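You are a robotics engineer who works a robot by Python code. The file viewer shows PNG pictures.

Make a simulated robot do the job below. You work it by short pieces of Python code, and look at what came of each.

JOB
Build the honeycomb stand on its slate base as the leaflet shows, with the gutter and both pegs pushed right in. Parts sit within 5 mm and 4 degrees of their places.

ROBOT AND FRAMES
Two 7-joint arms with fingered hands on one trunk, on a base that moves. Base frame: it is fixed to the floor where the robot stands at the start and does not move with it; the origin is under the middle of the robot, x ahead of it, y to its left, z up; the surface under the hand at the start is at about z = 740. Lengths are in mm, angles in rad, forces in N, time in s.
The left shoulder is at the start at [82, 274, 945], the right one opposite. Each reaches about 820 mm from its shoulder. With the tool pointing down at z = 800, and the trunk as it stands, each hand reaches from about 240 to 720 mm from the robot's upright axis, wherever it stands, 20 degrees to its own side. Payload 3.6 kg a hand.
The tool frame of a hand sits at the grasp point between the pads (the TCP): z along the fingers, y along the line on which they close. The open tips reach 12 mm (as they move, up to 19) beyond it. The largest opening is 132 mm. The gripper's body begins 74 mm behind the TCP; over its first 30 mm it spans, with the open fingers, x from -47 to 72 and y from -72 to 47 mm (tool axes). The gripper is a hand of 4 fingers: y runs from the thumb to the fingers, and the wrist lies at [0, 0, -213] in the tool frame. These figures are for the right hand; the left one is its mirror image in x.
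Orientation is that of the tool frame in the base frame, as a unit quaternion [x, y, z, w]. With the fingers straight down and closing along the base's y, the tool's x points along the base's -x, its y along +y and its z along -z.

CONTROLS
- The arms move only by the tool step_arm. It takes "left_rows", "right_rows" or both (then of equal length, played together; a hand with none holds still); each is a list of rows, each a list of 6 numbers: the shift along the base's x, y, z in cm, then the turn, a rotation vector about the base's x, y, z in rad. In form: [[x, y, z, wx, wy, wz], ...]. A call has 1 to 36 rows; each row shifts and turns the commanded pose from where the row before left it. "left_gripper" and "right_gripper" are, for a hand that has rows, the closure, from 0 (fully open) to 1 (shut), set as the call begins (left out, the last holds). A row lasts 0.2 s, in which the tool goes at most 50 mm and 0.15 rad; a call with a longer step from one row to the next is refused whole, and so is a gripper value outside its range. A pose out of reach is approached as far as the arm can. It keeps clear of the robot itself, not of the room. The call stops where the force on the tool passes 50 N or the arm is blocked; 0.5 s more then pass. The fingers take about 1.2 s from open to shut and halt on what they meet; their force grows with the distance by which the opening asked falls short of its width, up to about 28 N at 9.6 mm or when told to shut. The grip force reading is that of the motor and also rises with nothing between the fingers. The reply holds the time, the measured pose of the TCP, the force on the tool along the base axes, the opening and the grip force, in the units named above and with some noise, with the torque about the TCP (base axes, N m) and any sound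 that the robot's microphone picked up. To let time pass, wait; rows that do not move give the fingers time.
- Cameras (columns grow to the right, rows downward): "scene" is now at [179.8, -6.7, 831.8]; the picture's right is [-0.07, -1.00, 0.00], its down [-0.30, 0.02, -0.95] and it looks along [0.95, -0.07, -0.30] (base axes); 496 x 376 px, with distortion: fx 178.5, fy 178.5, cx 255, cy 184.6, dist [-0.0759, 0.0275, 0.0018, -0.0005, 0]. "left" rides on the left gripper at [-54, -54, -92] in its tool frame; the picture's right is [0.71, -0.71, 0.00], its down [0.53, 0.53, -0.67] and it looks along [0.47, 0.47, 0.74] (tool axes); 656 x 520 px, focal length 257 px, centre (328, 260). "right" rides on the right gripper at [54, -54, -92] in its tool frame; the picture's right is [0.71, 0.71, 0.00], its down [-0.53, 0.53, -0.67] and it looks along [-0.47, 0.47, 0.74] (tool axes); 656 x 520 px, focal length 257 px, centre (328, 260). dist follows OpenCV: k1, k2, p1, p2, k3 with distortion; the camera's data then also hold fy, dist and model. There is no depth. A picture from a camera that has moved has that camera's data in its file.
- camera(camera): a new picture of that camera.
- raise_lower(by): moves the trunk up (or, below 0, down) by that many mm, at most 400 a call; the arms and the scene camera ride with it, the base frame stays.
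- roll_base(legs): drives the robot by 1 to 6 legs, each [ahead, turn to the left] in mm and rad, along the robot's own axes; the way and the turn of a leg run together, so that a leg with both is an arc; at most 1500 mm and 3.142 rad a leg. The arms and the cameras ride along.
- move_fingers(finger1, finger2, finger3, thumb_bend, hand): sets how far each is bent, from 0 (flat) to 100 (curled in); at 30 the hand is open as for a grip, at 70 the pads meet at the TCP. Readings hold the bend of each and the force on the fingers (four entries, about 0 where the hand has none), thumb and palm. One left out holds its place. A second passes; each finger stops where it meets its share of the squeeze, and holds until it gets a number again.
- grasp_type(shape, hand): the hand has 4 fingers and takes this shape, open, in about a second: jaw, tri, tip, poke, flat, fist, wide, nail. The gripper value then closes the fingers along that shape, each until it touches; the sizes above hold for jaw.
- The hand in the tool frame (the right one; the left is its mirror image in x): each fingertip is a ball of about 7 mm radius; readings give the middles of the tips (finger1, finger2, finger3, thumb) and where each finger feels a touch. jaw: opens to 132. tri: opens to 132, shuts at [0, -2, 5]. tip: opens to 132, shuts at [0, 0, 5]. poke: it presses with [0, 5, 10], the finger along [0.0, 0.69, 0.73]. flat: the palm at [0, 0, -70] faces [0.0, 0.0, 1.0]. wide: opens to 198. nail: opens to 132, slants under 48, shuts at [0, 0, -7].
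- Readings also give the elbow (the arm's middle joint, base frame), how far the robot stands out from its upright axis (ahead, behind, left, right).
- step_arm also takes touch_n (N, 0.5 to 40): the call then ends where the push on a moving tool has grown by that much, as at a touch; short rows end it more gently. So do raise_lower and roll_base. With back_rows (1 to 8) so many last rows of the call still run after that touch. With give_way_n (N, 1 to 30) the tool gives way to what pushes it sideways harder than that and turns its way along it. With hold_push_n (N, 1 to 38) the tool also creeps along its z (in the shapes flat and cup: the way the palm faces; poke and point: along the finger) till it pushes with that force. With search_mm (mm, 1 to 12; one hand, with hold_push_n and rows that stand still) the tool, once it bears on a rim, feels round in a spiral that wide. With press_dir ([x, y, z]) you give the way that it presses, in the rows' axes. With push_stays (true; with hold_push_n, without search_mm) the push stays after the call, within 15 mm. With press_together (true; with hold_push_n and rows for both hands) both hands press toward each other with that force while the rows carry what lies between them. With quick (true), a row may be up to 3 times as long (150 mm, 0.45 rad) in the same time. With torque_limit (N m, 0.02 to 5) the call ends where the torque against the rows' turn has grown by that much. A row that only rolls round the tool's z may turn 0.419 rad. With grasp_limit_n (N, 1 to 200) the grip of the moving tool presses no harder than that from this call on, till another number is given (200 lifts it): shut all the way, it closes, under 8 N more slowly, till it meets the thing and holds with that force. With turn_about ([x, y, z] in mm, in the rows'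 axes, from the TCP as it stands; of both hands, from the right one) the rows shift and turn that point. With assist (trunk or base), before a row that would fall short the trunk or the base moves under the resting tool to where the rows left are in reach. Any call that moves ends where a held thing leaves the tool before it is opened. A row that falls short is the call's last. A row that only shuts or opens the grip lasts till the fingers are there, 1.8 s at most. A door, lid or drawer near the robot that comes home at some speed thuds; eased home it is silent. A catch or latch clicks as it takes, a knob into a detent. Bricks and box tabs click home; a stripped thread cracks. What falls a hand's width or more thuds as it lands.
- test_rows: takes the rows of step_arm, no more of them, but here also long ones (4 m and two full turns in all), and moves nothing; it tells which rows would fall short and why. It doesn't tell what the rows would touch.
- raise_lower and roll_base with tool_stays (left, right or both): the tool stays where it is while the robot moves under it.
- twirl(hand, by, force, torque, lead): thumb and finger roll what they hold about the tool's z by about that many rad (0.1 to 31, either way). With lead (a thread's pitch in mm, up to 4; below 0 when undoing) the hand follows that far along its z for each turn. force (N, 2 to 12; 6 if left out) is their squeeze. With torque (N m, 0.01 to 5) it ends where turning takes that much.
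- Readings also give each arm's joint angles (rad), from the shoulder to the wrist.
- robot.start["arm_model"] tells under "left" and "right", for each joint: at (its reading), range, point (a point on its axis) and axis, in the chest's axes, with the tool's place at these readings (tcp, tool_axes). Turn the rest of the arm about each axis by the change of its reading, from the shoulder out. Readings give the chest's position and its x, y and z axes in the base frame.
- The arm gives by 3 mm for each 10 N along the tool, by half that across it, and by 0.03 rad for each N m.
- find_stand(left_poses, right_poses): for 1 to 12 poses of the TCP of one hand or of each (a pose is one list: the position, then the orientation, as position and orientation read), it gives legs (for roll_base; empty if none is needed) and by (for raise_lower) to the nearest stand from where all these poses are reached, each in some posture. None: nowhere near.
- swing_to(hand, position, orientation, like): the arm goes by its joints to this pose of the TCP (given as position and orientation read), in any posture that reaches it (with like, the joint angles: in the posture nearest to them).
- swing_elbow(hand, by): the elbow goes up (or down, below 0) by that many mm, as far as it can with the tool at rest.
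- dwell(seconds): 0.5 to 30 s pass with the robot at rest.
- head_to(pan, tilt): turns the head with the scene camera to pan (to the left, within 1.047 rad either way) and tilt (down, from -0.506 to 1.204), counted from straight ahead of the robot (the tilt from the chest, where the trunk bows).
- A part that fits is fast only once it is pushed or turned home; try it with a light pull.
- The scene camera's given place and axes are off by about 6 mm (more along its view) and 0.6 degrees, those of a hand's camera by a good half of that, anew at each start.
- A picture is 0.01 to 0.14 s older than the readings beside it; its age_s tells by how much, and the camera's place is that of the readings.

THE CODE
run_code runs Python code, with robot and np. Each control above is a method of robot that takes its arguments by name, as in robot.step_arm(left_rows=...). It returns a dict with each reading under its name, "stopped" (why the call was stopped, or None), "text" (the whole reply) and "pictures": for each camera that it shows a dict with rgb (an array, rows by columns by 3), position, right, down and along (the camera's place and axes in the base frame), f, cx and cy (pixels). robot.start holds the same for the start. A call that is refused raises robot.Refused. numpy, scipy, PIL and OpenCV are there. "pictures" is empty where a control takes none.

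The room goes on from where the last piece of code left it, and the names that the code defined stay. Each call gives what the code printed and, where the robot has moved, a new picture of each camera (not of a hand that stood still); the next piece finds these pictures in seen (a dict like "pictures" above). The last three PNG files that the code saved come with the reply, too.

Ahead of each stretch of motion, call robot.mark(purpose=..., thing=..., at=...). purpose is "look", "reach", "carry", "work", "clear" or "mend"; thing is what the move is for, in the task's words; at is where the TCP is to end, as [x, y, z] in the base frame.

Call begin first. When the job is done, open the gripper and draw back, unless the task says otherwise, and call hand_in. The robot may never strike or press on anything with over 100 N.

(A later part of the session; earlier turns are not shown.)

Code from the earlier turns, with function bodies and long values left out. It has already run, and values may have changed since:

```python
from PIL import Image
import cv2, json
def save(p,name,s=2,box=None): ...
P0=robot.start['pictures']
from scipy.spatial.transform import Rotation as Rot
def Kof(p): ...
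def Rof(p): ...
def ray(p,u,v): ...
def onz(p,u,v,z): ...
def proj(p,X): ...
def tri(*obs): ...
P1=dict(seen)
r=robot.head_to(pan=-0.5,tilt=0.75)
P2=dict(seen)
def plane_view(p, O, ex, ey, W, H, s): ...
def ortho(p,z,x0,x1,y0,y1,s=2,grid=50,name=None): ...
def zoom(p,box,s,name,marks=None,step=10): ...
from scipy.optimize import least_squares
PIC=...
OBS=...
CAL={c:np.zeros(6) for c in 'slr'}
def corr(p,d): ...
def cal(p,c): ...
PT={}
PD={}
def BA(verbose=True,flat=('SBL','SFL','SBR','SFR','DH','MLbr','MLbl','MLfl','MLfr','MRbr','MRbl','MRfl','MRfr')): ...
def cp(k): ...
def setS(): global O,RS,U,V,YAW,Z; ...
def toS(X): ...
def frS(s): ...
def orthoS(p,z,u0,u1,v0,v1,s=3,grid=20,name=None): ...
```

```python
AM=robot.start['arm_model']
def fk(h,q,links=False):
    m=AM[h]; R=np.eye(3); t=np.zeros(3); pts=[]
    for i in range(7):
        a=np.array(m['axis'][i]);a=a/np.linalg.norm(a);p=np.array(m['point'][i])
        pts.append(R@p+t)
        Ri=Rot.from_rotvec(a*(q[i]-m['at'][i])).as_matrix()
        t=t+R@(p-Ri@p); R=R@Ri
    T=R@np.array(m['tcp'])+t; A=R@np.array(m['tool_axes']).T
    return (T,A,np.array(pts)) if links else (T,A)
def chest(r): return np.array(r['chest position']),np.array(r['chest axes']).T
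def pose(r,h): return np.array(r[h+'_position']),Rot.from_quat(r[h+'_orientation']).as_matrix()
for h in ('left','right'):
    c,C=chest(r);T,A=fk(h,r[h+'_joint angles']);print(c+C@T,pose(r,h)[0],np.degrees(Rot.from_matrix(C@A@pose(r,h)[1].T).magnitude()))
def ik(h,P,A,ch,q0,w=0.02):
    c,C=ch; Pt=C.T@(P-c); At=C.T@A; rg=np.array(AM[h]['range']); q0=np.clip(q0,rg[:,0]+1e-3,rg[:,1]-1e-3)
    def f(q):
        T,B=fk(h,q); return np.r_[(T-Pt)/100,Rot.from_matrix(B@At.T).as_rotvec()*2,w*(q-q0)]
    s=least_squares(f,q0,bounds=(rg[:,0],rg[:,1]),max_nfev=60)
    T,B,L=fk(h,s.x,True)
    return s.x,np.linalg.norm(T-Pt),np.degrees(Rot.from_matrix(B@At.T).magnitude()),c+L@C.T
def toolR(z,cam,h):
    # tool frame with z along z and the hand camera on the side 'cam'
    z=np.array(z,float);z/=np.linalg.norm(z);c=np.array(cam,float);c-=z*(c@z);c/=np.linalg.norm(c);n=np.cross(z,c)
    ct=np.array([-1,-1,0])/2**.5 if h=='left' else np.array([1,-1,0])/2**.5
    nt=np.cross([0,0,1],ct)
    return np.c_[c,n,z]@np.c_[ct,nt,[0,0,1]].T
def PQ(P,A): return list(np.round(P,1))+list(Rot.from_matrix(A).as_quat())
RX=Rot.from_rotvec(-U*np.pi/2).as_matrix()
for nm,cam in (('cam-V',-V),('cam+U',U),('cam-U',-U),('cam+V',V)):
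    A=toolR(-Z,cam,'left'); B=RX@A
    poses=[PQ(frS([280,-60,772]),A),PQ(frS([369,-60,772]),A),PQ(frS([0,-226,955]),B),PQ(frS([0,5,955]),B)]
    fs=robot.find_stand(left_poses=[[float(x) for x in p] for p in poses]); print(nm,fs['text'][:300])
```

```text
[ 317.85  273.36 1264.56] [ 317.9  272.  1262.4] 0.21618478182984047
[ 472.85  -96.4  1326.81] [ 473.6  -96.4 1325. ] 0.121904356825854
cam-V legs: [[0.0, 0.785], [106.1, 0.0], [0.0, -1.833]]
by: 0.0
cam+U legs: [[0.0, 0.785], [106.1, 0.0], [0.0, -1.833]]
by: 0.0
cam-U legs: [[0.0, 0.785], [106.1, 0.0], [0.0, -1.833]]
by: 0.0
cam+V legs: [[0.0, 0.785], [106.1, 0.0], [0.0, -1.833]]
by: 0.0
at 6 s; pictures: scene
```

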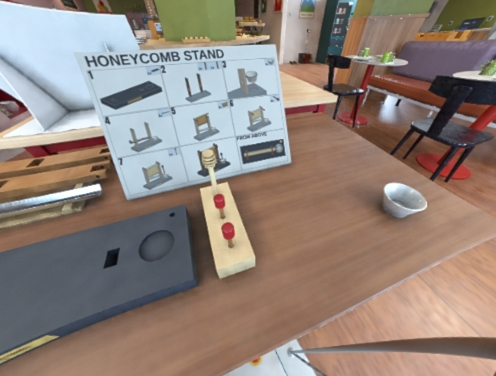

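```python
def chest_at(x,y,hd,zc):
    f=(zc-922.6)/(1171.6-922.6); px=43.8+(9.6-43.8)*min(f,1.1); pit=max(0,0.1904+(0.0221-0.1904)*f)
    Rz=Rot.from_rotvec([0,0,hd]).as_matrix()
    return np.array([x,y,zc])+Rz@[px,0,0], Rz@Rot.from_rotvec([0,pit,0]).as_matrix()
rng=np.random.default_rng(0)
def best_ik(h,P,A,ch,n=8,seed=None):
    rg=np.array(AM[h]['range']); out=[]
    c,C=ch; Pt=C.T@(P-c); At=C.T@A
    mid=rg.mean(1); half=(rg[:,1]-rg[:,0])/2
    for i in range(n):
        q0=np.array(seed) if (i==0 and seed is not None) else mid+half*rng.uniform(-.8,.8,7)
        q0=np.clip(q0,rg[:,0]+1e-3,rg[:,1]-1e-3)
        def f(q):
            T,B=fk(h,q); return np.r_[(T-Pt)/100,Rot.from_matrix(B@At.T).as_rotvec()*2,0.03*((q-mid)/half)**5]
        s=least_squares(f,q0,bounds=(rg[:,0],rg[:,1]),max_nfev=40)
        T,B,L=fk(h,s.x,True); e=np.linalg.norm(T-Pt)+100*Rot.from_matrix(B@At.T).magnitude()
        mg=np.min(np.minimum(s.x-rg[:,0],rg[:,1]-s.x))
        out.append((e,mg,s.x,c+L@C.T))
    ok=[o for o in out if o[0]<2]
    return (max(ok,key=lambda o:o[1]) if ok else min(out,key=lambda o:o[0])),ok
A_p=toolR(-Z,-V,'left'); B_p=RX@A_p
KP={'near':(frS([280,-60,772]),A_p),'far':(frS([369,-60,772]),A_p),'plR':(frS([0,-226,960]),B_p),'plL':(frS([0,5,960]),B_p),
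    'g0':(frS([0,270,930]),toolR(-Z,V,'left'))}
import time;t0=time.time()
for (x,y,hd,zc) in [(40,0,-0.5,1070),(60,0,-0.35,1020),(50,30,-0.6,1170),(70,0,-0.15,970),(60,60,-0.45,1070)]:
    ch=chest_at(x,y,hd,zc); print((x,y,hd,zc))
    for k,(P,A) in KP.items():
        b,_=best_ik('left',P,A,ch,5); print('  ',k,'err %.1f mg %.2f'%b[:2],b[2],'elbow',np.round(b[3][3]))
print(time.time()-t0)
save(P1['left'],'a.png',4,(380,0,656,260))
```

```text
(40, 0, -0.5, 1070)
   near err 0.0 mg 0.86 [ 1.1   1.53 -1.37  1.65  1.65 -1.15  1.5 ] elbow [ 473.  409. 1100.]
   far err 0.0 mg 0.78 [ 1.23  1.28 -1.43  1.15 -1.39  1.23 -1.91] elbow [ 513.  345. 1076.]
   plR err 0.3 mg 0.00 [-0.65  0.87  0.43  2.51 -0.68  0.91 -2.16] elbow [184. 509. 930.]
   plL err 0.0 mg 0.24 [-0.72  0.75  0.91  1.86 -0.43  1.76 -2.21] elbow [146. 505. 932.]
   g0 err 0.0 mg 0.76 [ 2.12  1.19  1.8   1.68  1.06  1.17 -1.17] elbow [ 478.  327. 1241.]
(60, 0, -0.35, 1020)
   near err 0.1 mg 0.65 [ 1.25  1.39 -1.25  1.66 -1.52  1.36 -1.61] elbow [ 468.  430. 1045.]
   far err 0.0 mg 0.67 [ 1.45  1.15 -1.48  1.15  1.75 -1.34  1.27] elbow [ 511.  357. 1046.]
   plR err 10.4 mg 0.00 [-0.92  1.67  0.59  2.51  0.3   0.7  -3.  ] elbow [ 279.  547. 1077.]
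   plL err 0.0 mg 0.34 [-0.58  0.9   0.9   1.96 -0.36  1.66 -2.07] elbow [151. 532. 891.]
   g0 err 0.1 mg 0.08 [-0.99  1.27  1.39  1.69 -1.52  1.92  0.63] elbow [ 170.  564. 1042.]
(50, 30, -0.6, 1170)
   near err 0.0 mg 0.93 [ 0.79  1.41 -1.33  1.58  1.52 -0.98  1.6 ] elbow [ 507.  406. 1147.]
   far err 0.0 mg 0.86 [ 0.83  1.17 -1.16  1.07  1.57 -1.14  1.28] elbow [ 528.  349. 1104.]
   plR err 0.1 mg 0.16 [-0.72  0.59  0.18  2.35  2.19 -1.02  0.81] elbow [165. 488. 977.]
   plL err 0.0 mg 0.23 [-0.8   0.58  0.73  1.8  -0.63  1.78 -2.45] elbow [ 148.  503. 1003.]
   g0 err 0.0 mg 0.64 [ 2.28  1.43  1.92  1.79  0.97  0.72 -1.18] elbow [ 465.  393. 1348.]
(70, 0, -0.15, 970)
   near err 0.0 mg 0.67 [ 1.72  1.14 -1.62  1.5  -1.34  1.34 -1.68] elbow [ 455.  416. 1045.]
   far err 0.2 mg 0.35 [ 1.74 -0.01  1.67  0.88 -1.38 -1.66  0.27] elbow [477. 137. 965.]
   plR err 8.9 mg 0.00 [ 0.2   1.4   0.    2.51 -0.3   0.62 -2.08] elbow [265. 565. 916.]
   plL err 0.0 mg 0.47 [-0.28  1.15  0.7   1.96 -0.27  1.53 -2.01] elbow [158. 568. 869.]
   g0 err 0.0 mg 0.50 [ 2.18  0.67  1.73  1.67 -2.08 -1.51  2.06] elbow [ 457.  307. 1147.]
(60, 60, -0.45, 1070)
   near err 0.1 mg 0.70 [ 1.07  1.33 -1.18  1.68 -1.63  1.3  -1.47] elbow [ 501.  452. 1062.]
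   far err 0.0 mg 0.75 [ 1.31  1.13 -1.45  1.18  1.7  -1.26  1.39] elbow [ 535.  382. 1070.]
   plR err 20.7 mg 0.00 [-0.33  1.08  0.    2.51 -0.68  0.62 -2.23] elbow [282. 570. 931.]
   plL err 0.0 mg 0.40 [-0.62  0.68  0.83  2.1  -0.53  1.61 -2.09] elbow [149. 552. 898.]
   g0 err 0.0 mg 0.54 [ 2.07  0.93  1.82  1.98  1.17  1.19 -1.29] elbow [ 510.  332. 1239.]
20.32393479347229
at 6 s; pictures: a.png
```

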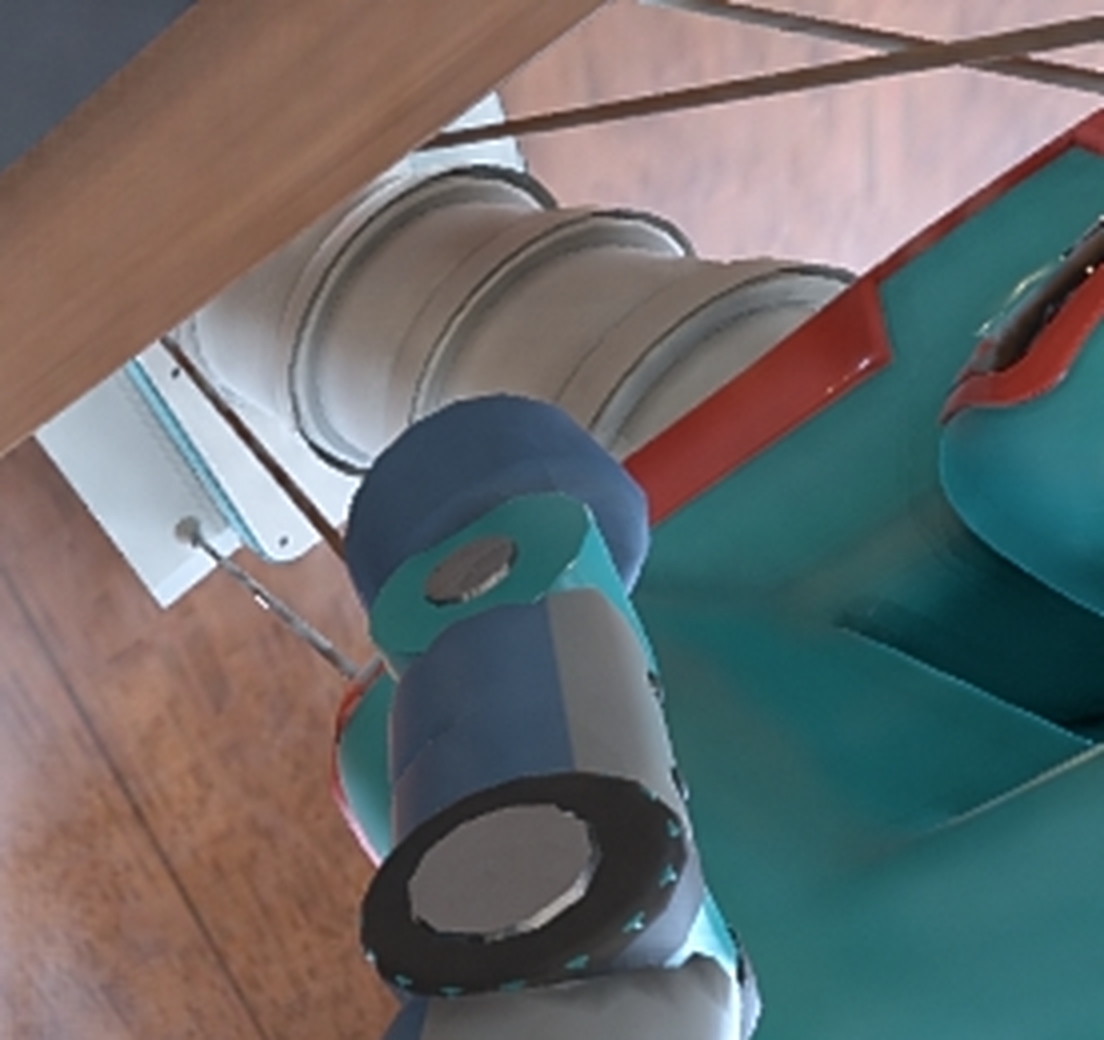

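```python
zoom(P0['left'],(380,0,656,260),4,'a.png',step=20)
zoom(P1['left'],(380,0,656,260),4,'b.png',step=20)
print('junction',tri((cp('s1'),233,347),(cp('s2'),291.5,350.5)))
print('plate corner',tri((cp('l0'),436,171),(cp('l1'),420.5,151)))
for k,uv in (('s1',(19,211)),('s1',(200,322)),('s1',(290,374)),('s2',(290,340)),('s2',(490,240)),('s2',(330,113)),('s1',(142,137))):
    X=onz(cp(k),*uv,742); print(k,X,toS(X))
zoom(P2['scene'],(360,165,450,235),10,'c.png')
```

```text
junction (array([ 154.51,   -4.56, 1268.85]), [array([-10233., -10347.]), array([-10291.5, -10350.5])])
plate corner (array([-231.24,  215.48,  104.74]), [array([-0.,  0.]), array([ 0., -0.])])
s1 [261.97 590.33 742.  ] [-174.53  237.98  742.  ]
s1 [181.54 105.93 742.  ] [-181.84 -252.99  742.  ]
s1 [161.62 -20.63 742.  ] [-182.67 -381.11  742.  ]
s2 [149.79 -92.74 742.  ] [-183.62 -454.18  742.  ]
s2 [  79.09 -517.12  742.  ] [-190.27 -884.36  742.  ]
s2 [ 682.77 -721.59  742.  ] [ 437.14 -996.56  742.  ]
s1 [617.02 558.47 742.  ] [181.31 259.4  742.  ]
at 6 s; pictures: a.png, b.png, c.png
```

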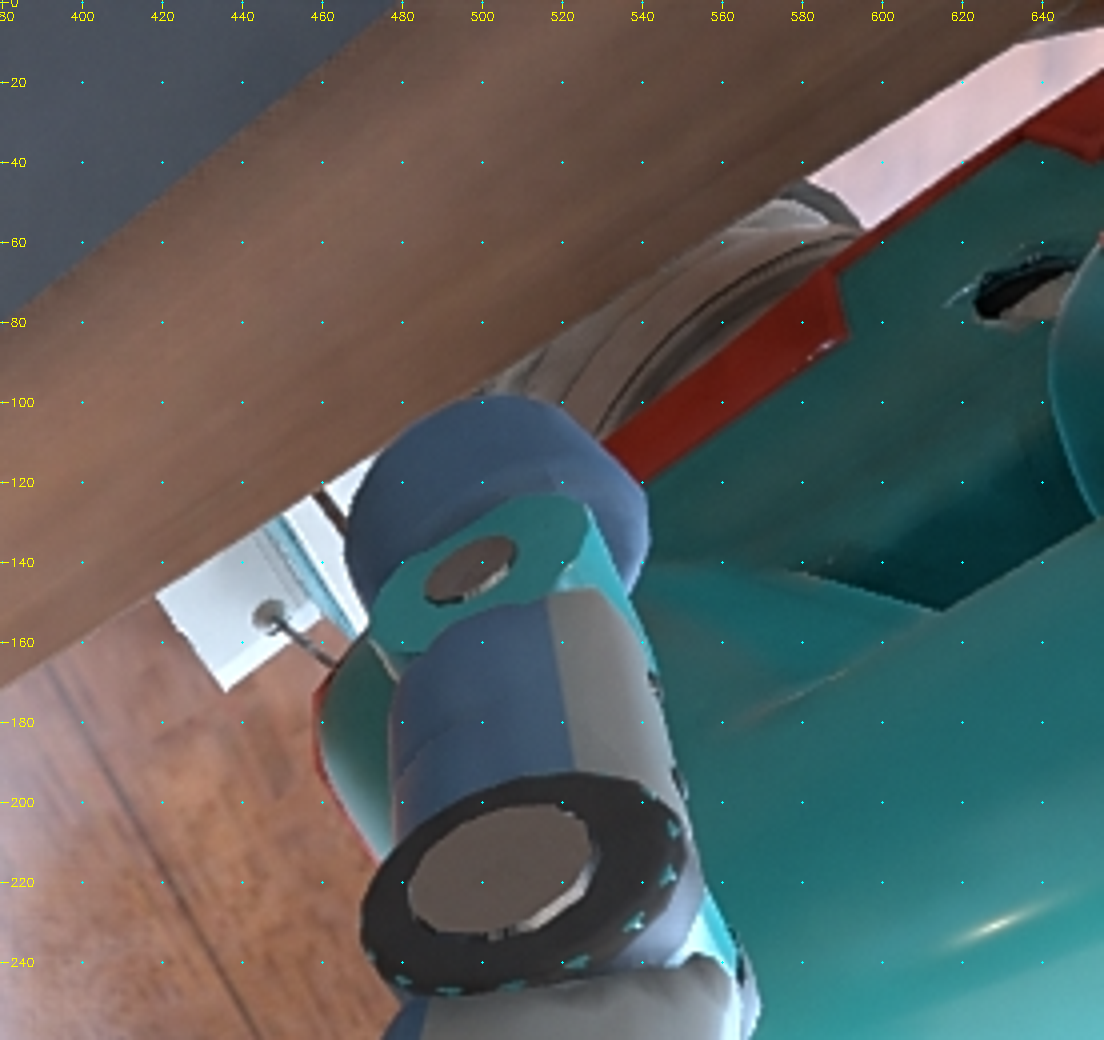

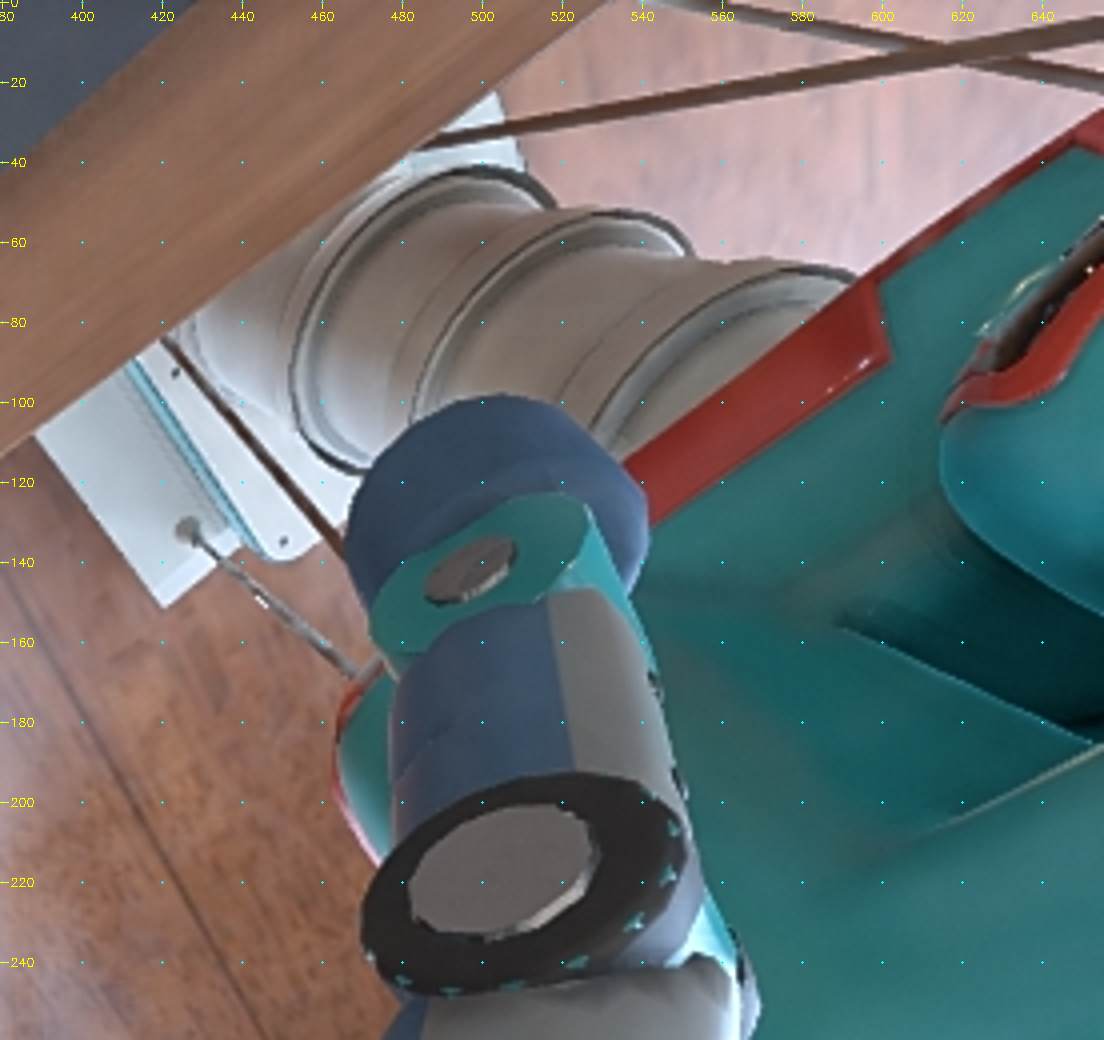

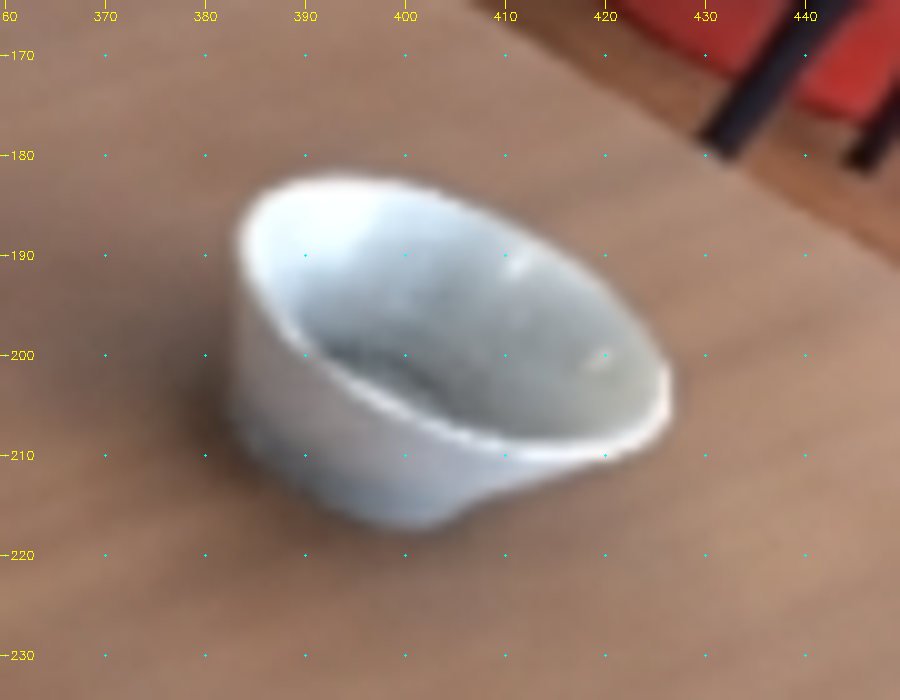

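```python
def rowsof(P0_,A0,way,step=45,rot=0.14):
    # way: list of (P,A[,step[,rot]]) straight segments -> rows
    rows=[];P=np.array(P0_,float);A=A0
    for w in way:
        Pn,An=np.array(w[0],float),w[1]; st=w[2] if len(w)>2 else step; ro=w[3] if len(w)>3 else rot
        rv=Rot.from_matrix(An@A.T).as_rotvec(); d=Pn-P
        n=max(1,int(np.ceil(np.linalg.norm(d)/st)),int(np.ceil(np.linalg.norm(rv)/ro)))
        rows+= [[float(x) for x in np.r_[d/n/10,rv/n]]]*n; P=Pn;A=An
    return rows
last=r
def hypo(h,hd,way,dx=0,dy=0):
    Rz=Rot.from_rotvec([0,0,-hd]).as_matrix(); P,A=pose(last,h)
    w=[(Rz@(np.array(p)-[dx,dy,0]),Rz@a) for p,a in way]
    return robot.test_rows(**{h+'_rows':rowsof(P,A,w,300,0.6)})['text']
for hd in (-0.6,-0.7,-0.8):
    for u,v in ((280,-226),(369,5)):
        way=[(frS([u,-60,1000]),A_p),(frS([u,-60,772]),A_p),(frS([u,-60,850]),A_p),(frS([0,v,1030]),B_p),(frS([0,v,955]),B_p)]
        print(hd,u,hypo('left',hd,way)[:500])
```

```text
-0.6 280 left hand would fall short: row 7, 8 (row 7: joint 3, 7 at its end (1 is at the shoulder); short by 65.0 mm and 0.279 rad; another posture of the arm reaches the last pose; with assist the robot looks for a place from which the rows are in reach)
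left fingertips at the last pose, as now bent (base frame): [[290.0, 312.0, 1009.0], [290.0, 312.0, 905.0], [197.0, 267.0, 905.0], [197.0, 267.0, 1009.0]]
-0.6 369 left hand would fall short: row 7, 8 (row 7: joint 2, 3 at its end (1 is at the shoulder); short by 32.0 mm and 0.122 rad; another posture of the arm reaches the last pose; with assist the robot looks for a place from which the rows are in reach)
left fingertips at the last pose, as now bent (base frame): [[189.0, 520.0, 1009.0], [189.0, 520.0, 905.0], [96.0, 475.0, 905.0], [96.0, 475.0, 1009.0]]
-0.7 280 left hand would fall short: row 7, 8 (row 7: joint 3, 7 at its end (1 is at the shoulder); short by 40.0 mm and 0.192 rad; another posture of the arm reaches the last pose; with assist the robot looks for a place from which the rows are in reach)
left fingertips at the last pose, as now bent (base frame): [[257.0, 339.0, 1009.0], [257.0, 339.0, 905.0], [169.0, 285.0, 905.0], [169.0, 285.0, 1009.0]]
-0.7 369 left hand would fall short: row 7, 8 (row 7: joint 2, 3, 7 at its end (1 is at the shoulder); short by 51.0 mm and 0.192 rad; another posture of the arm reaches the last pose; with assist the robot looks for a place from which the rows are in reach)
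left fingertips at the last pose, as now bent (base frame): [[136.0, 536.0, 1009.0], [136.0, 536.0, 905.0], [48.0, 482.0, 905.0], [48.0, 482.0, 1009.0]]
-0.8 280 left hand would fall short: row 7, 8 (row 7: joint 2, 7 at its end (1 is at the shoulder); short by 70.0 mm and 0.297 rad; another posture of the arm reaches the last pose; with assist the robot looks for a place from which the rows are in reach)
left fingertips at the last pose, as now bent (base frame): [[222.0, 364.0, 1009.0], [222.0, 364.0, 905.0], [140.0, 301.0, 905.0], [140.0, 301.0, 1009.0]]
-0.8 369 left hand would fall short: row 7, 8 (row 7: joint 2, 7 at its end (1 is at the shoulder); short by 104.0 mm and 0.384 rad; another posture of the arm reaches the last pose; with assist the robot looks for a place from which the rows are in reach)
left fingertips at the last pose, as now bent (base frame): [[82.0, 548.0, 1009.0], [82.0, 548.0, 905.0], [0.0, 485.0, 905.0], [0.0, 485.0, 1009.0]]
at 6 s; pictures: scene
```

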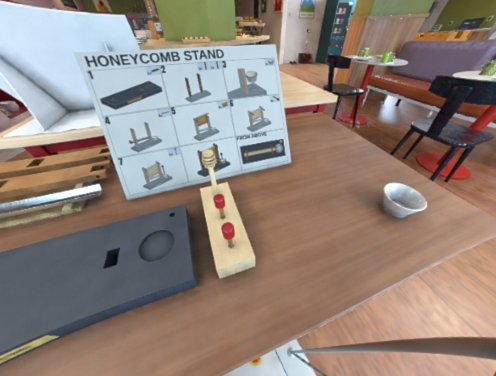

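```python
def jac(h,q):
    m=AM[h]; R=np.eye(3); t=np.zeros(3); ax=[];pt=[]
    for i in range(7):
        a=np.array(m['axis'][i]);a=a/np.linalg.norm(a);p=np.array(m['point'][i])
        pt.append(R@p+t);ax.append(R@a)
        th=q[i]-m['at'][i];K=np.array([[0,-a[2],a[1]],[a[2],0,-a[0]],[-a[1],a[0],0]])
        Ri=np.eye(3)+np.sin(th)*K+(1-np.cos(th))*K@K
        t=t+R@(p-Ri@p); R=R@Ri
    T=R@np.array(m['tcp'])+t; A=R@np.array(m['tool_axes']).T
    ax=np.array(ax);pt=np.array(pt)
    return T,A,np.vstack([np.cross(ax,T-pt).T/300,ax.T]),pt
def newton(h,q,Pt,At,it=30):
    q=np.array(q,float)
    for i in range(it):
        T,A,J,pt=jac(h,q); e=np.r_[(Pt-T)/300,Rot.from_matrix(At@A.T).as_rotvec()]
        if np.linalg.norm(e)<1e-4: return q,True,J,pt
        dq=J.T@np.linalg.solve(J@J.T+1e-4*np.eye(6),e); q+=dq*min(1,0.4/np.abs(dq).max())
    return q,False,J,pt
def selfmotion(h,P,A,ch,q0,ds=0.2,N=60):
    c,C=ch;Pt=C.T@(P-c);At=C.T@A; rg=np.array(AM[h]['range'])
    q,ok,J,pt=newton(h,q0,Pt,At,80); out=[]
    if not ok: return out
    for sgn in (1,-1):
        qq=q.copy();n0=sgn*np.linalg.svd(J)[2][-1];seq=[]
        for i in range(N):
            qq,ok,JJ,pt=newton(h,qq+ds*n0,Pt,At)
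            if not ok: break
            n=np.linalg.svd(JJ)[2][-1]; n0=n*np.sign(n@n0)
            mg=np.minimum(qq-rg[:,0],rg[:,1]-qq)
            seq.append((qq.copy(),mg.min(),mg.argmin()+1,c+C@pt[3]))
            if mg.min()<-0.3: break
        out=seq[::-1] if sgn==1 else out+seq
    return out
for hd in (-0.6,-0.15):
  ch=chest_at(-3,0,hd,1171)
  for k,q0 in (('plR',[-0.3,1.0,0.18,2.3,-0.7,1.0,-2.2]),('plL',[-0.6,0.8,0.73,1.8,-0.63,1.7,-2.4]),('far',[1.0,1.2,-1.3,1.0,-1.5,1.2,-1.8])):
    print(hd,k)
    for q,mg,j,e in selfmotion('left',*KP[k],ch,q0)[::2]: print('   ',q,'%.2f'%mg,j,np.round(e))
```

```text
-0.6 plR
    [ 0.15 -0.27  1.26  2.23 -1.34  2.33 -1.75] -0.33 6 [185. 142. 868.]
    [-0.06 -0.19  1.02  2.22 -1.31  2.12 -1.82] -0.11 6 [153. 195. 861.]
    [-0.24 -0.05  0.81  2.21 -1.25  1.89 -1.9 ] 0.12 6 [130. 257. 865.]
    [-0.39  0.13  0.63  2.21 -1.17  1.65 -1.99] 0.31 4 [118. 323. 883.]
    [-0.51  0.34  0.47  2.2  -1.05  1.42 -2.11] 0.31 4 [120. 387. 913.]
    [-0.6   0.55  0.34  2.19 -0.91  1.21 -2.25] 0.32 4 [136. 441. 954.]
    [-0.69  0.87  0.18  2.19 -0.62  0.97 -2.53] 0.33 4 [ 178.  495. 1021.]
    [-0.72  1.06  0.08  2.19 -0.4   0.87 -2.76] 0.24 7 [ 211.  512. 1063.]
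    [-0.72  1.23 -0.02  2.18 -0.15  0.81 -3.  ] 0.00 7 [ 245.  518. 1101.]
    [-0.7   1.4  -0.14  2.19  0.09  0.81 -3.24] -0.24 7 [ 279.  514. 1135.]
-0.6 plL
    [-0.16  0.38  1.31  1.58 -0.96  2.34 -1.9 ] -0.33 6 [216. 362. 896.]
    [-0.35  0.45  1.1   1.57 -0.87  2.16 -2.08] -0.15 6 [181. 405. 920.]
    [-0.53  0.57  0.9   1.57 -0.75  1.99 -2.27] 0.02 6 [159. 447. 957.]
    [-0.75  0.8   0.63  1.55 -0.52  1.78 -2.56] 0.22 6 [ 154.  500. 1030.]
    [-0.88  0.99  0.47  1.55 -0.34  1.69 -2.77] 0.23 7 [ 170.  522. 1083.]
    [-0.98  1.18  0.31  1.54 -0.15  1.63 -2.99] 0.01 7 [ 199.  532. 1132.]
    [-1.05  1.38  0.15  1.54  0.05  1.62 -3.21] -0.20 7 [ 237.  529. 1174.]
-0.6 far
    [ 0.84  0.59  0.72  0.5  -3.25  1.5  -2.55] -0.39 5 [ 470.  206. 1034.]
    [ 0.81  0.65  0.45  0.5  -2.97  1.5  -2.47] -0.11 5 [ 470.  219. 1035.]
    [ 0.79  0.72  0.17  0.5  -2.7   1.47 -2.4 ] 0.16 5 [ 471.  231. 1039.]
    [ 0.78  0.78 -0.1   0.49 -2.43  1.43 -2.34] 0.43 5 [ 473.  242. 1046.]
    [ 0.8   0.85 -0.39  0.5  -2.16  1.38 -2.29] 0.46 4 [ 476.  250. 1055.]
    [ 0.84  0.9  -0.67  0.5  -1.9   1.32 -2.26] 0.46 4 [ 480.  255. 1066.]
    [ 0.89  0.95 -0.97  0.5  -1.65  1.25 -2.24] 0.47 4 [ 484.  257. 1078.]
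    [ 0.99  0.98 -1.41  0.51 -1.27  1.15 -2.26] 0.47 4 [ 490.  254. 1096.]
    [ 1.07  0.99 -1.7   0.51 -1.02  1.08 -2.29] 0.47 4 [ 494.  247. 1106.]
    [ 1.14  0.97 -1.98  0.51 -0.76  1.03 -2.33] 0.47 4 [ 497.  239. 1114.]
    [ 1.2   0.94 -2.26  0.5  -0.49  1.   -2.4 ] 0.31 3 [ 499.  229. 1120.]
    [ 1.24  0.89 -2.53  0.5  -0.21  0.97 -2.47] 0.04 3 [ 501.  218. 1123.]
    [ 1.27  0.84 -2.79  0.5   0.08  0.97 -2.55] -0.22 3 [ 501.  206. 1123.]
-0.15 plR
    [ 0.43 -0.42  0.89  1.94 -1.84  2.39 -1.95] -0.39 6 [172. 142. 906.]
    [ 0.28 -0.29  0.66  1.93 -1.69  2.2  -1.9 ] -0.19 6 [151. 185. 883.]
    [ 0.17 -0.11  0.44  1.92 -1.55  1.98 -1.89] 0.03 6 [134. 240. 867.]
    [ 0.09  0.09  0.25  1.92 -1.41  1.75 -1.91] 0.26 6 [124. 302. 865.]
    [ 0.06  0.31  0.07  1.92 -1.26  1.51 -1.97] 0.49 6 [124. 365. 877.]
    [ 0.06  0.53 -0.1   1.92 -1.1   1.3  -2.06] 0.60 4 [134. 421. 903.]
    [ 0.1   0.73 -0.27  1.92 -0.91  1.11 -2.19] 0.59 4 [151. 466. 938.]
    [ 0.22  0.98 -0.55  1.93 -0.6   0.91 -2.44] 0.56 7 [183. 508. 996.]
    [ 0.34  1.11 -0.75  1.93 -0.37  0.83 -2.63] 0.37 7 [ 206.  521. 1032.]
    [ 0.48  1.19 -0.96  1.94 -0.16  0.79 -2.82] 0.18 7 [ 227.  525. 1065.]
    [ 0.64  1.25 -1.19  1.95  0.05  0.78 -3.01] -0.00 7 [ 247.  524. 1095.]
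    [ 0.83  1.28 -1.44  1.95  0.23  0.8  -3.18] -0.18 7 [ 267.  518. 1122.]
    [ 1.02  1.28 -1.69  1.95  0.41  0.84 -3.34] -0.34 7 [ 287.  507. 1148.]
-0.15 plL
    [ 0.34  0.33  0.86  1.4  -1.3   2.34 -1.95] -0.33 6 [207. 370. 906.]
    [ 0.22  0.47  0.64  1.4  -1.13  2.15 -2.04] -0.14 6 [178. 413. 912.]
    [ 0.13  0.63  0.42  1.39 -0.96  1.97 -2.16] 0.03 6 [157. 456. 932.]
    [ 0.07  0.81  0.2   1.39 -0.78  1.82 -2.29] 0.19 6 [146. 495. 963.]
    [ 0.06  1.08 -0.14  1.39 -0.48  1.65 -2.53] 0.36 6 [ 149.  538. 1023.]
    [ 0.12  1.24 -0.4   1.39 -0.3   1.58 -2.69] 0.31 7 [ 161.  554. 1062.]
    [ 0.24  1.36 -0.68  1.4  -0.13  1.55 -2.84] 0.16 7 [ 177.  560. 1097.]
    [ 0.41  1.44 -0.97  1.4   0.01  1.54 -2.97] 0.04 7 [ 194.  559. 1125.]
    [ 0.61  1.48 -1.28  1.41  0.12  1.55 -3.07] -0.07 7 [ 211.  555. 1147.]
    [ 0.82  1.5  -1.59  1.41  0.22  1.56 -3.17] -0.17 7 [ 228.  548. 1165.]
    [ 1.03  1.48 -1.9   1.41  0.32  1.59 -3.27] -0.27 7 [ 245.  538. 1182.]
-0.15 far
at 6 s; pictures: none, as the robot has not moved
```

```python
def hypo2(h,way):
    P,A=pose(last,h); w=[]
    for p,a,hd in way:
        Rz=Rot.from_rotvec([0,0,-hd]).as_matrix(); w.append((Rz@np.array(p),Rz@a))
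    t=robot.test_rows(**{h+'_rows':rowsof(P,A,w,300,0.6)})['text']
    return t.split('\n')[0][:230]
for hp,hq in ((-0.3,-0.3),(-0.35,-0.35),(-0.4,-0.4),(-0.5,-0.5),(-0.6,-0.15),(-0.6,0),(-0.55,-0.3)):
    for u,v in ((280,-226),(369,5)):
        way=[(frS([u,-60,1000]),A_p,hp),(frS([u,-60,772]),A_p,hp),(frS([u,-60,850]),A_p,hp),(frS([0,v,1020]),B_p,hq),(frS([0,v,955]),B_p,hq)]
        print(hp,hq,u,hypo2('left',way))
```

```text
-0.3 -0.3 280 every row is in reach
-0.3 -0.3 369 left hand would fall short: row 2, 3, 4, 5 (row 2: the arm is stretched; short by 35.0 mm and 0.052 rad; another posture of the arm reaches the last pose; with assist the robot looks for a place from which the rows are in reach)
-0.35 -0.35 280 every row is in reach
-0.35 -0.35 369 left hand would fall short: row 2, 3, 4 (row 2: the arm is stretched; short by 20.0 mm and 0.017 rad; another posture of the arm reaches the last pose; with assist the robot looks for a place from which the rows are in reach)
-0.4 -0.4 280 every row is in reach
-0.4 -0.4 369 left hand would fall short: row 3, 4 (row 3: the arm is stretched; short by 194.0 mm and 0.0 rad; another posture of the arm reaches the last pose; with assist the robot looks for a place from which the rows are in reach)
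-0.5 -0.5 280 left hand would fall short: row 7 (row 7: joint 7 at its end (1 is at the shoulder); short by 98.0 mm and 0.436 rad; another posture of the arm reaches the last pose; with assist the robot looks for a place from which the rows are
-0.5 -0.5 369 left hand would fall short: row 3 (row 3: the arm is stretched; short by 42.0 mm and 0.0 rad; another posture of the arm reaches the last pose; with assist the robot looks for a place from which the rows are in reach)
-0.6 -0.15 280 every row is in reach
-0.6 -0.15 369 every row is in reach
-0.6 0 280 every row is in reach
-0.6 0 369 every row is in reach
-0.55 -0.3 280 every row is in reach
-0.55 -0.3 369 every row is in reach
at 6 s; pictures: scene
```

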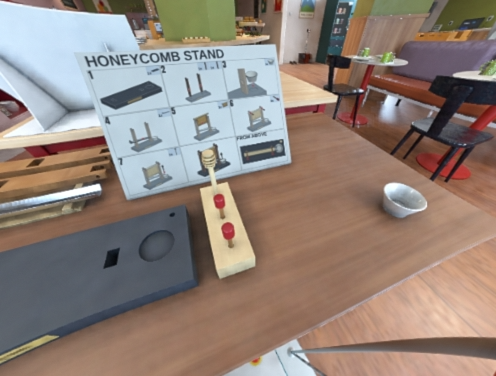

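```python
from scipy.spatial.transform import Slerp
def path(P,A,way,step=42,rot=0.13,blend=40,ramp=3,dense=False):
    Ps=[np.array(P,float)]+[np.array(w[0],float) for w in way]; Rs=Rot.from_matrix([A]+[w[1] for w in way])
    cost=[max(np.linalg.norm(Ps[i+1]-Ps[i])/step,(Rs[i+1]*Rs[i].inv()).magnitude()/rot,1e-3) for i in range(len(way))]
    T=np.r_[0,np.cumsum(cost)]; sl=Slerp(T,Rs); Pa=np.array(Ps)
    L=T[-1]; n=max(1,int(np.ceil(L+(ramp-1 if L>1.5 else 0))))
    w=np.minimum(1,np.minimum(np.arange(1,n+1),np.arange(n,0,-1))/ramp)
    while L/w.sum()*w.max()>1.0:
        n+=1; w=np.minimum(1,np.minimum(np.arange(1,n+1),np.arange(n,0,-1))/ramp)
    s=np.clip(np.r_[0,np.cumsum(w)/w.sum()*L],0,L)
    b=blend/step; pos=[];ro=[]
    for t in s:
        hw=min(b,t,L-t); ts=np.clip(t+np.linspace(-hw,hw,9),0,L)
        pos.append(np.array([np.interp(ts,T,Pa[:,k]).mean() for k in range(3)])); ro.append(sl(ts).mean())
    rows=[[float(x) for x in np.r_[(pos[i+1]-pos[i])/10,(ro[i+1]*ro[i].inv()).as_rotvec()]] for i in range(n)]
    return (rows,pos,ro) if dense else rows
def show(r,h):
    P,A=pose(r,h)
    print('t',r['time'],'stopped:',r['stopped'],'| S',toS(P),'F',np.array(r[h+'_wrist_force'])@RS,'T',np.array(r[h+'_wrist_torque'])@RS,'w',r[h+'_gripper_width'],'gf',r[h+'_finger_force'])
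    print('  q',r[h+'_joint angles'],'elbowS',np.round(toS(r[h+'_elbow'])),'ff',r[h+'_finger forces'])
    for l in r['text'].split('\n'):
        if any(k in l for k in ('sound','short','touch','note','felt','slid','search','push')): print('  >',l[:300])
def go(h,way,g=None,step=42,rot=0.13,blend=40,ramp=3,extra=0,test=False,**kw):
    global last
    P,A=pose(last,h); rows=path(P,A,way,step,rot,blend,ramp)+[[0]*6]*extra
    if test: print(len(rows),robot.test_rows(**{h+'_rows':rows[:36]})['text'].split('\n')[0][:400]); return
    for i in range(0,len(rows),36):
        a={h+'_rows':rows[i:i+36]}
        if g is not None and i==0: a[h+'_gripper']=g
        last=robot.step_arm(**a,**kw)
        if last['stopped']: break
    show(last,h); return last
def err(h,A): return np.degrees(Rot.from_matrix(pose(last,h)[1]@A.T).as_rotvec())@RS
def mark(p,t,at): robot.mark(purpose=p,thing=t,at=[float(round(x,1)) for x in at])
mark('reach','the post with the narrow tenon',frS([280,-60,920]))
last=robot.roll_base(legs=[[0,-0.33]]); print(last['stopped'],last['robot x, y, heading'])
last=robot.head_to(pan=0.75,tilt=0.65)
PIC['s3']=robot.camera(camera='scene')['pictures']['scene']
go('left',[(frS([280,-60,920]),A_p)],g=0.2)
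print(last['left_fingertips'],last['left_bend'],err('left',A_p),last['chest position'])
```

```text
None [-0.1, 14.0, -0.328]
t 13.4 stopped: None | S [280.77 -61.02 917.6 ] F [ 0.04 -0.3   0.2 ] T [ 0.02  0.01 -0.03] w 103.2 gf 0.0
  q [1.278, 1.054, -1.316, 1.14, -1.508, 1.401, -1.841] elbowS [  16.   54. 1180.] ff [0.1, 0.0, 0.1, 0.0, 0.0, 0.0]
[[-59.0, 0.1, 4.5], [0.1, 59.3, 4.9], [58.8, 0.0, 5.4], [0.1, -59.4, 5.3]] [38.0, 38.0, 38.0, 39.0] [-0.25 -0.04 -0.02] [6.6, 13.7, 1174.2]
at 13 s; pictures: scene, right, left
```

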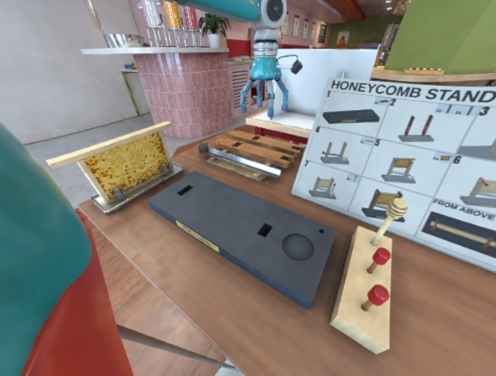

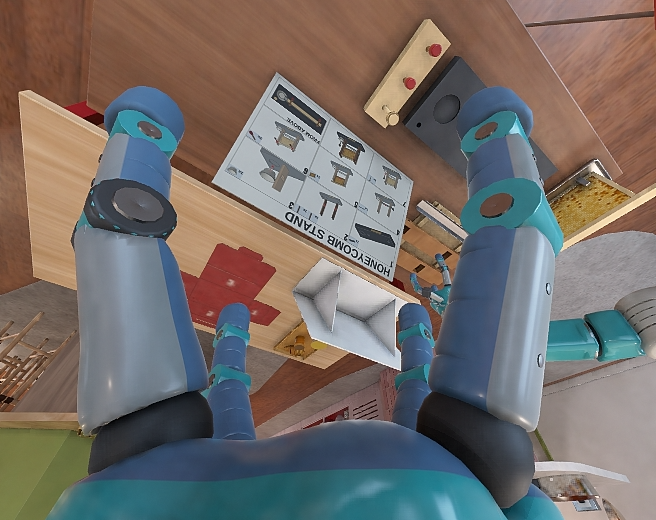

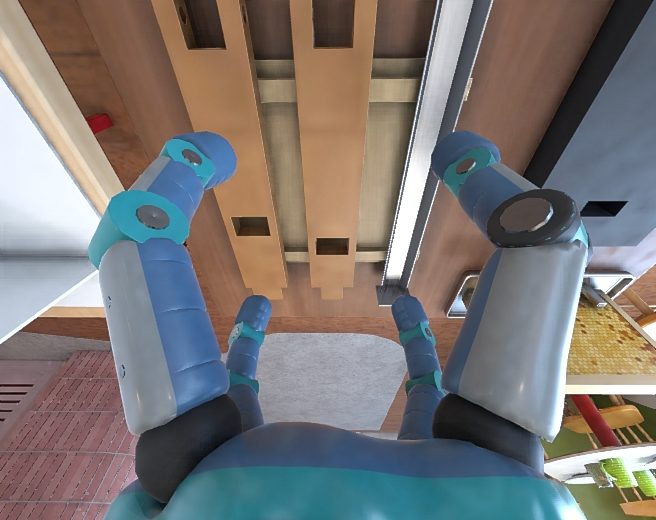

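```python
PIC['l3']=seen['left'];PIC['r3']=seen['right'];PIC['s3b']=seen['scene']
orthoS(cp('l3'),776,140,420,-170,170,4,name='a.png')
zoom(PIC['l3'],(210,195,430,325),6,'b.png')
zoom(PIC['l3'],(440,170,656,330),6,'c.png')
```

```text
at 13 s; pictures: a.png, b.png, c.png
```

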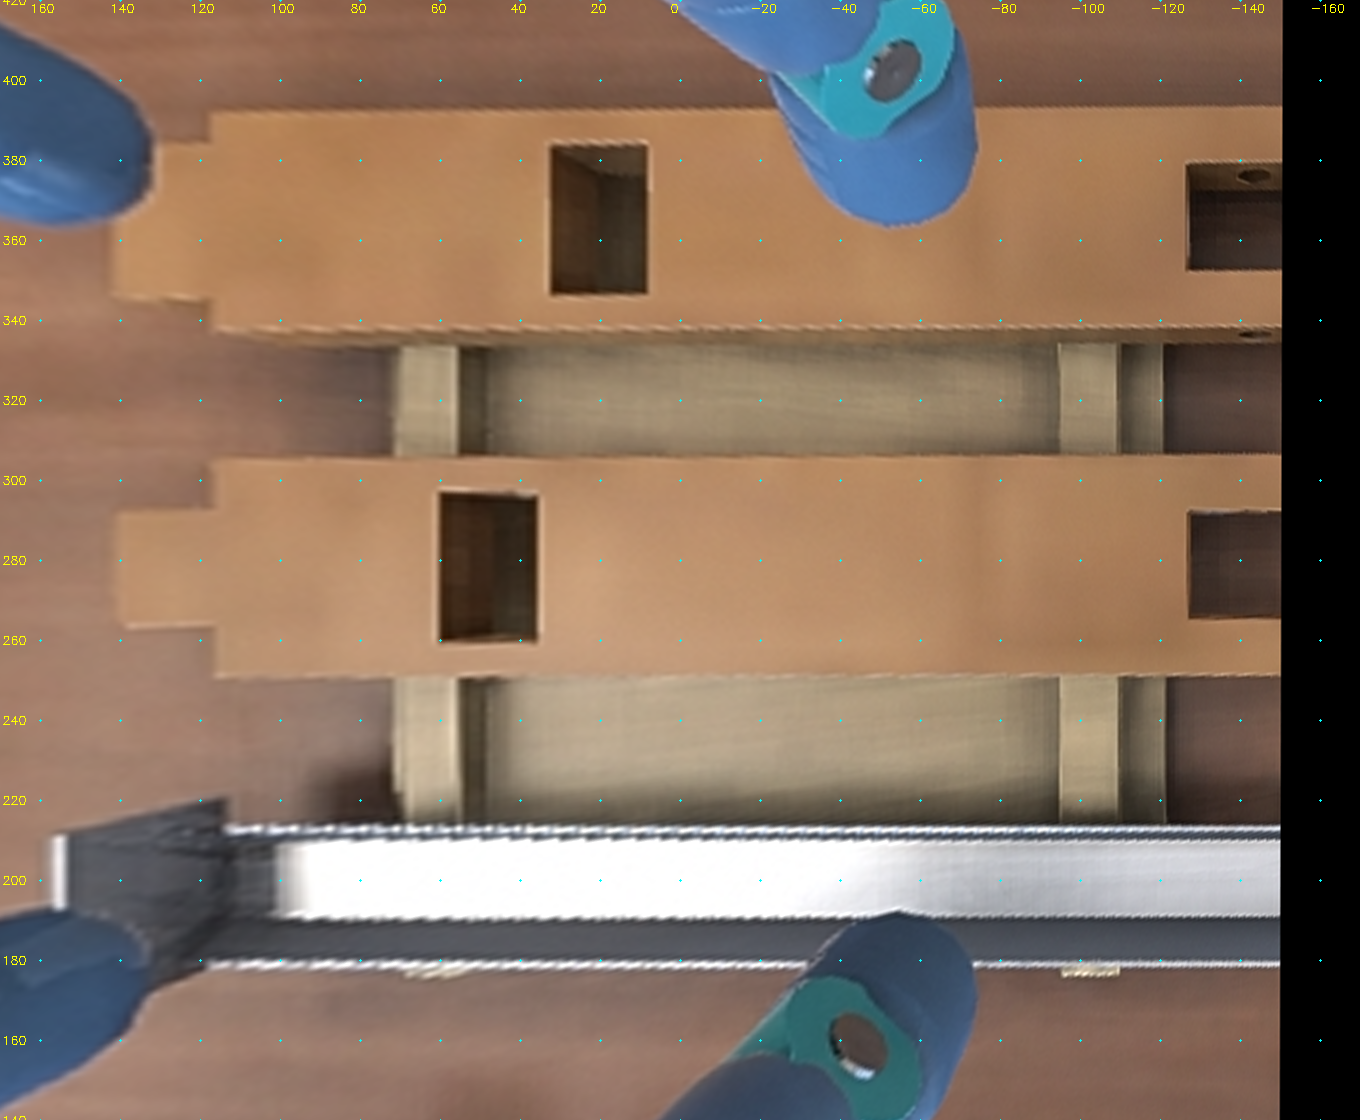

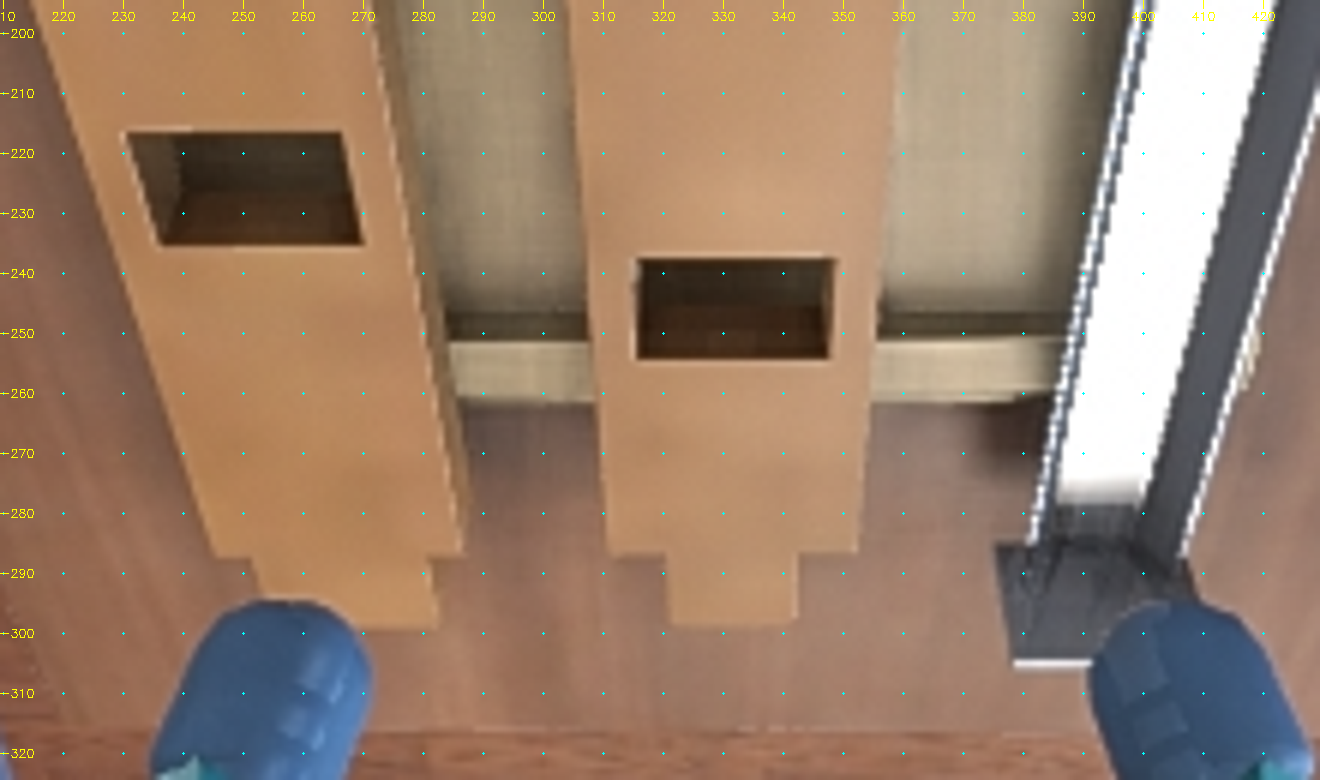

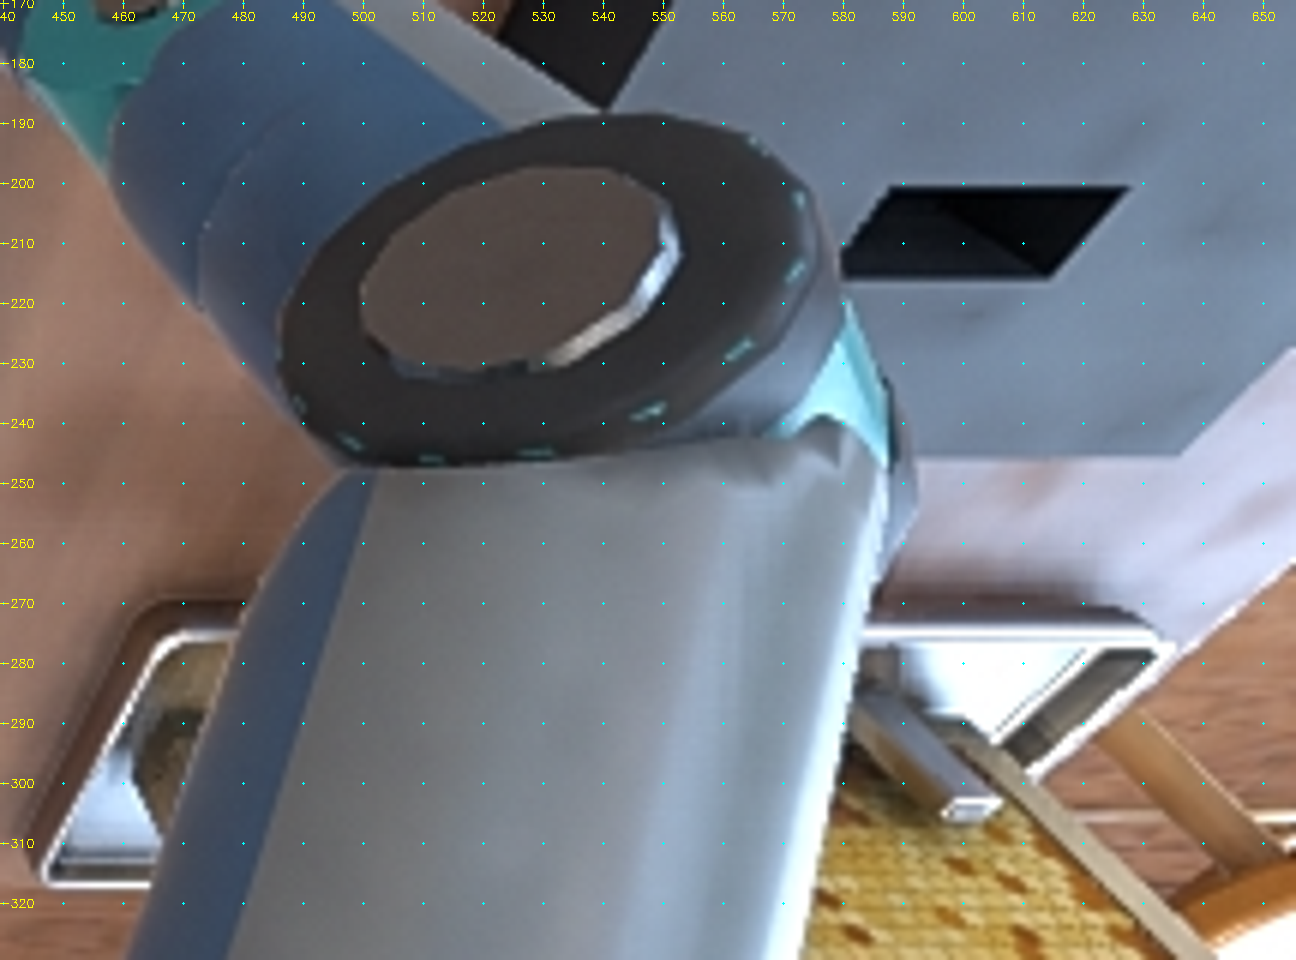

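```python
def marks(k): return [[PT[n]] for n in PT]
zoom(cp('s3'),(130,120,400,330),5,'a.png',marks('s3'))
zoom(cp('r3'),(350,10,500,260),5,'b.png',marks('r3'))
zoom(cp('l3'),(160,0,500,110),4,'c.png')
for n,uv in {'MLfr':(628,200.5),'MLbr':(587.7,200.3),'MLfl':(615,215.8),'SFL':(636,245.4),'holeN':(331.8,246.1),'holeF':(250.8,226.1)}.items():
    print(n,proj(cp('l3'),PT[n])[0]-uv); OBS[n]['l3']=uv
```

```text
MLfr [ 3.16 -0.48]
MLbr [3.32 0.01]
MLfl [ 2.99 -0.59]
SFL [ 3.64 -0.6 ]
holeN [-1.37  1.08]
holeF [-2.1   1.54]
at 13 s; pictures: a.png, b.png, c.png
```

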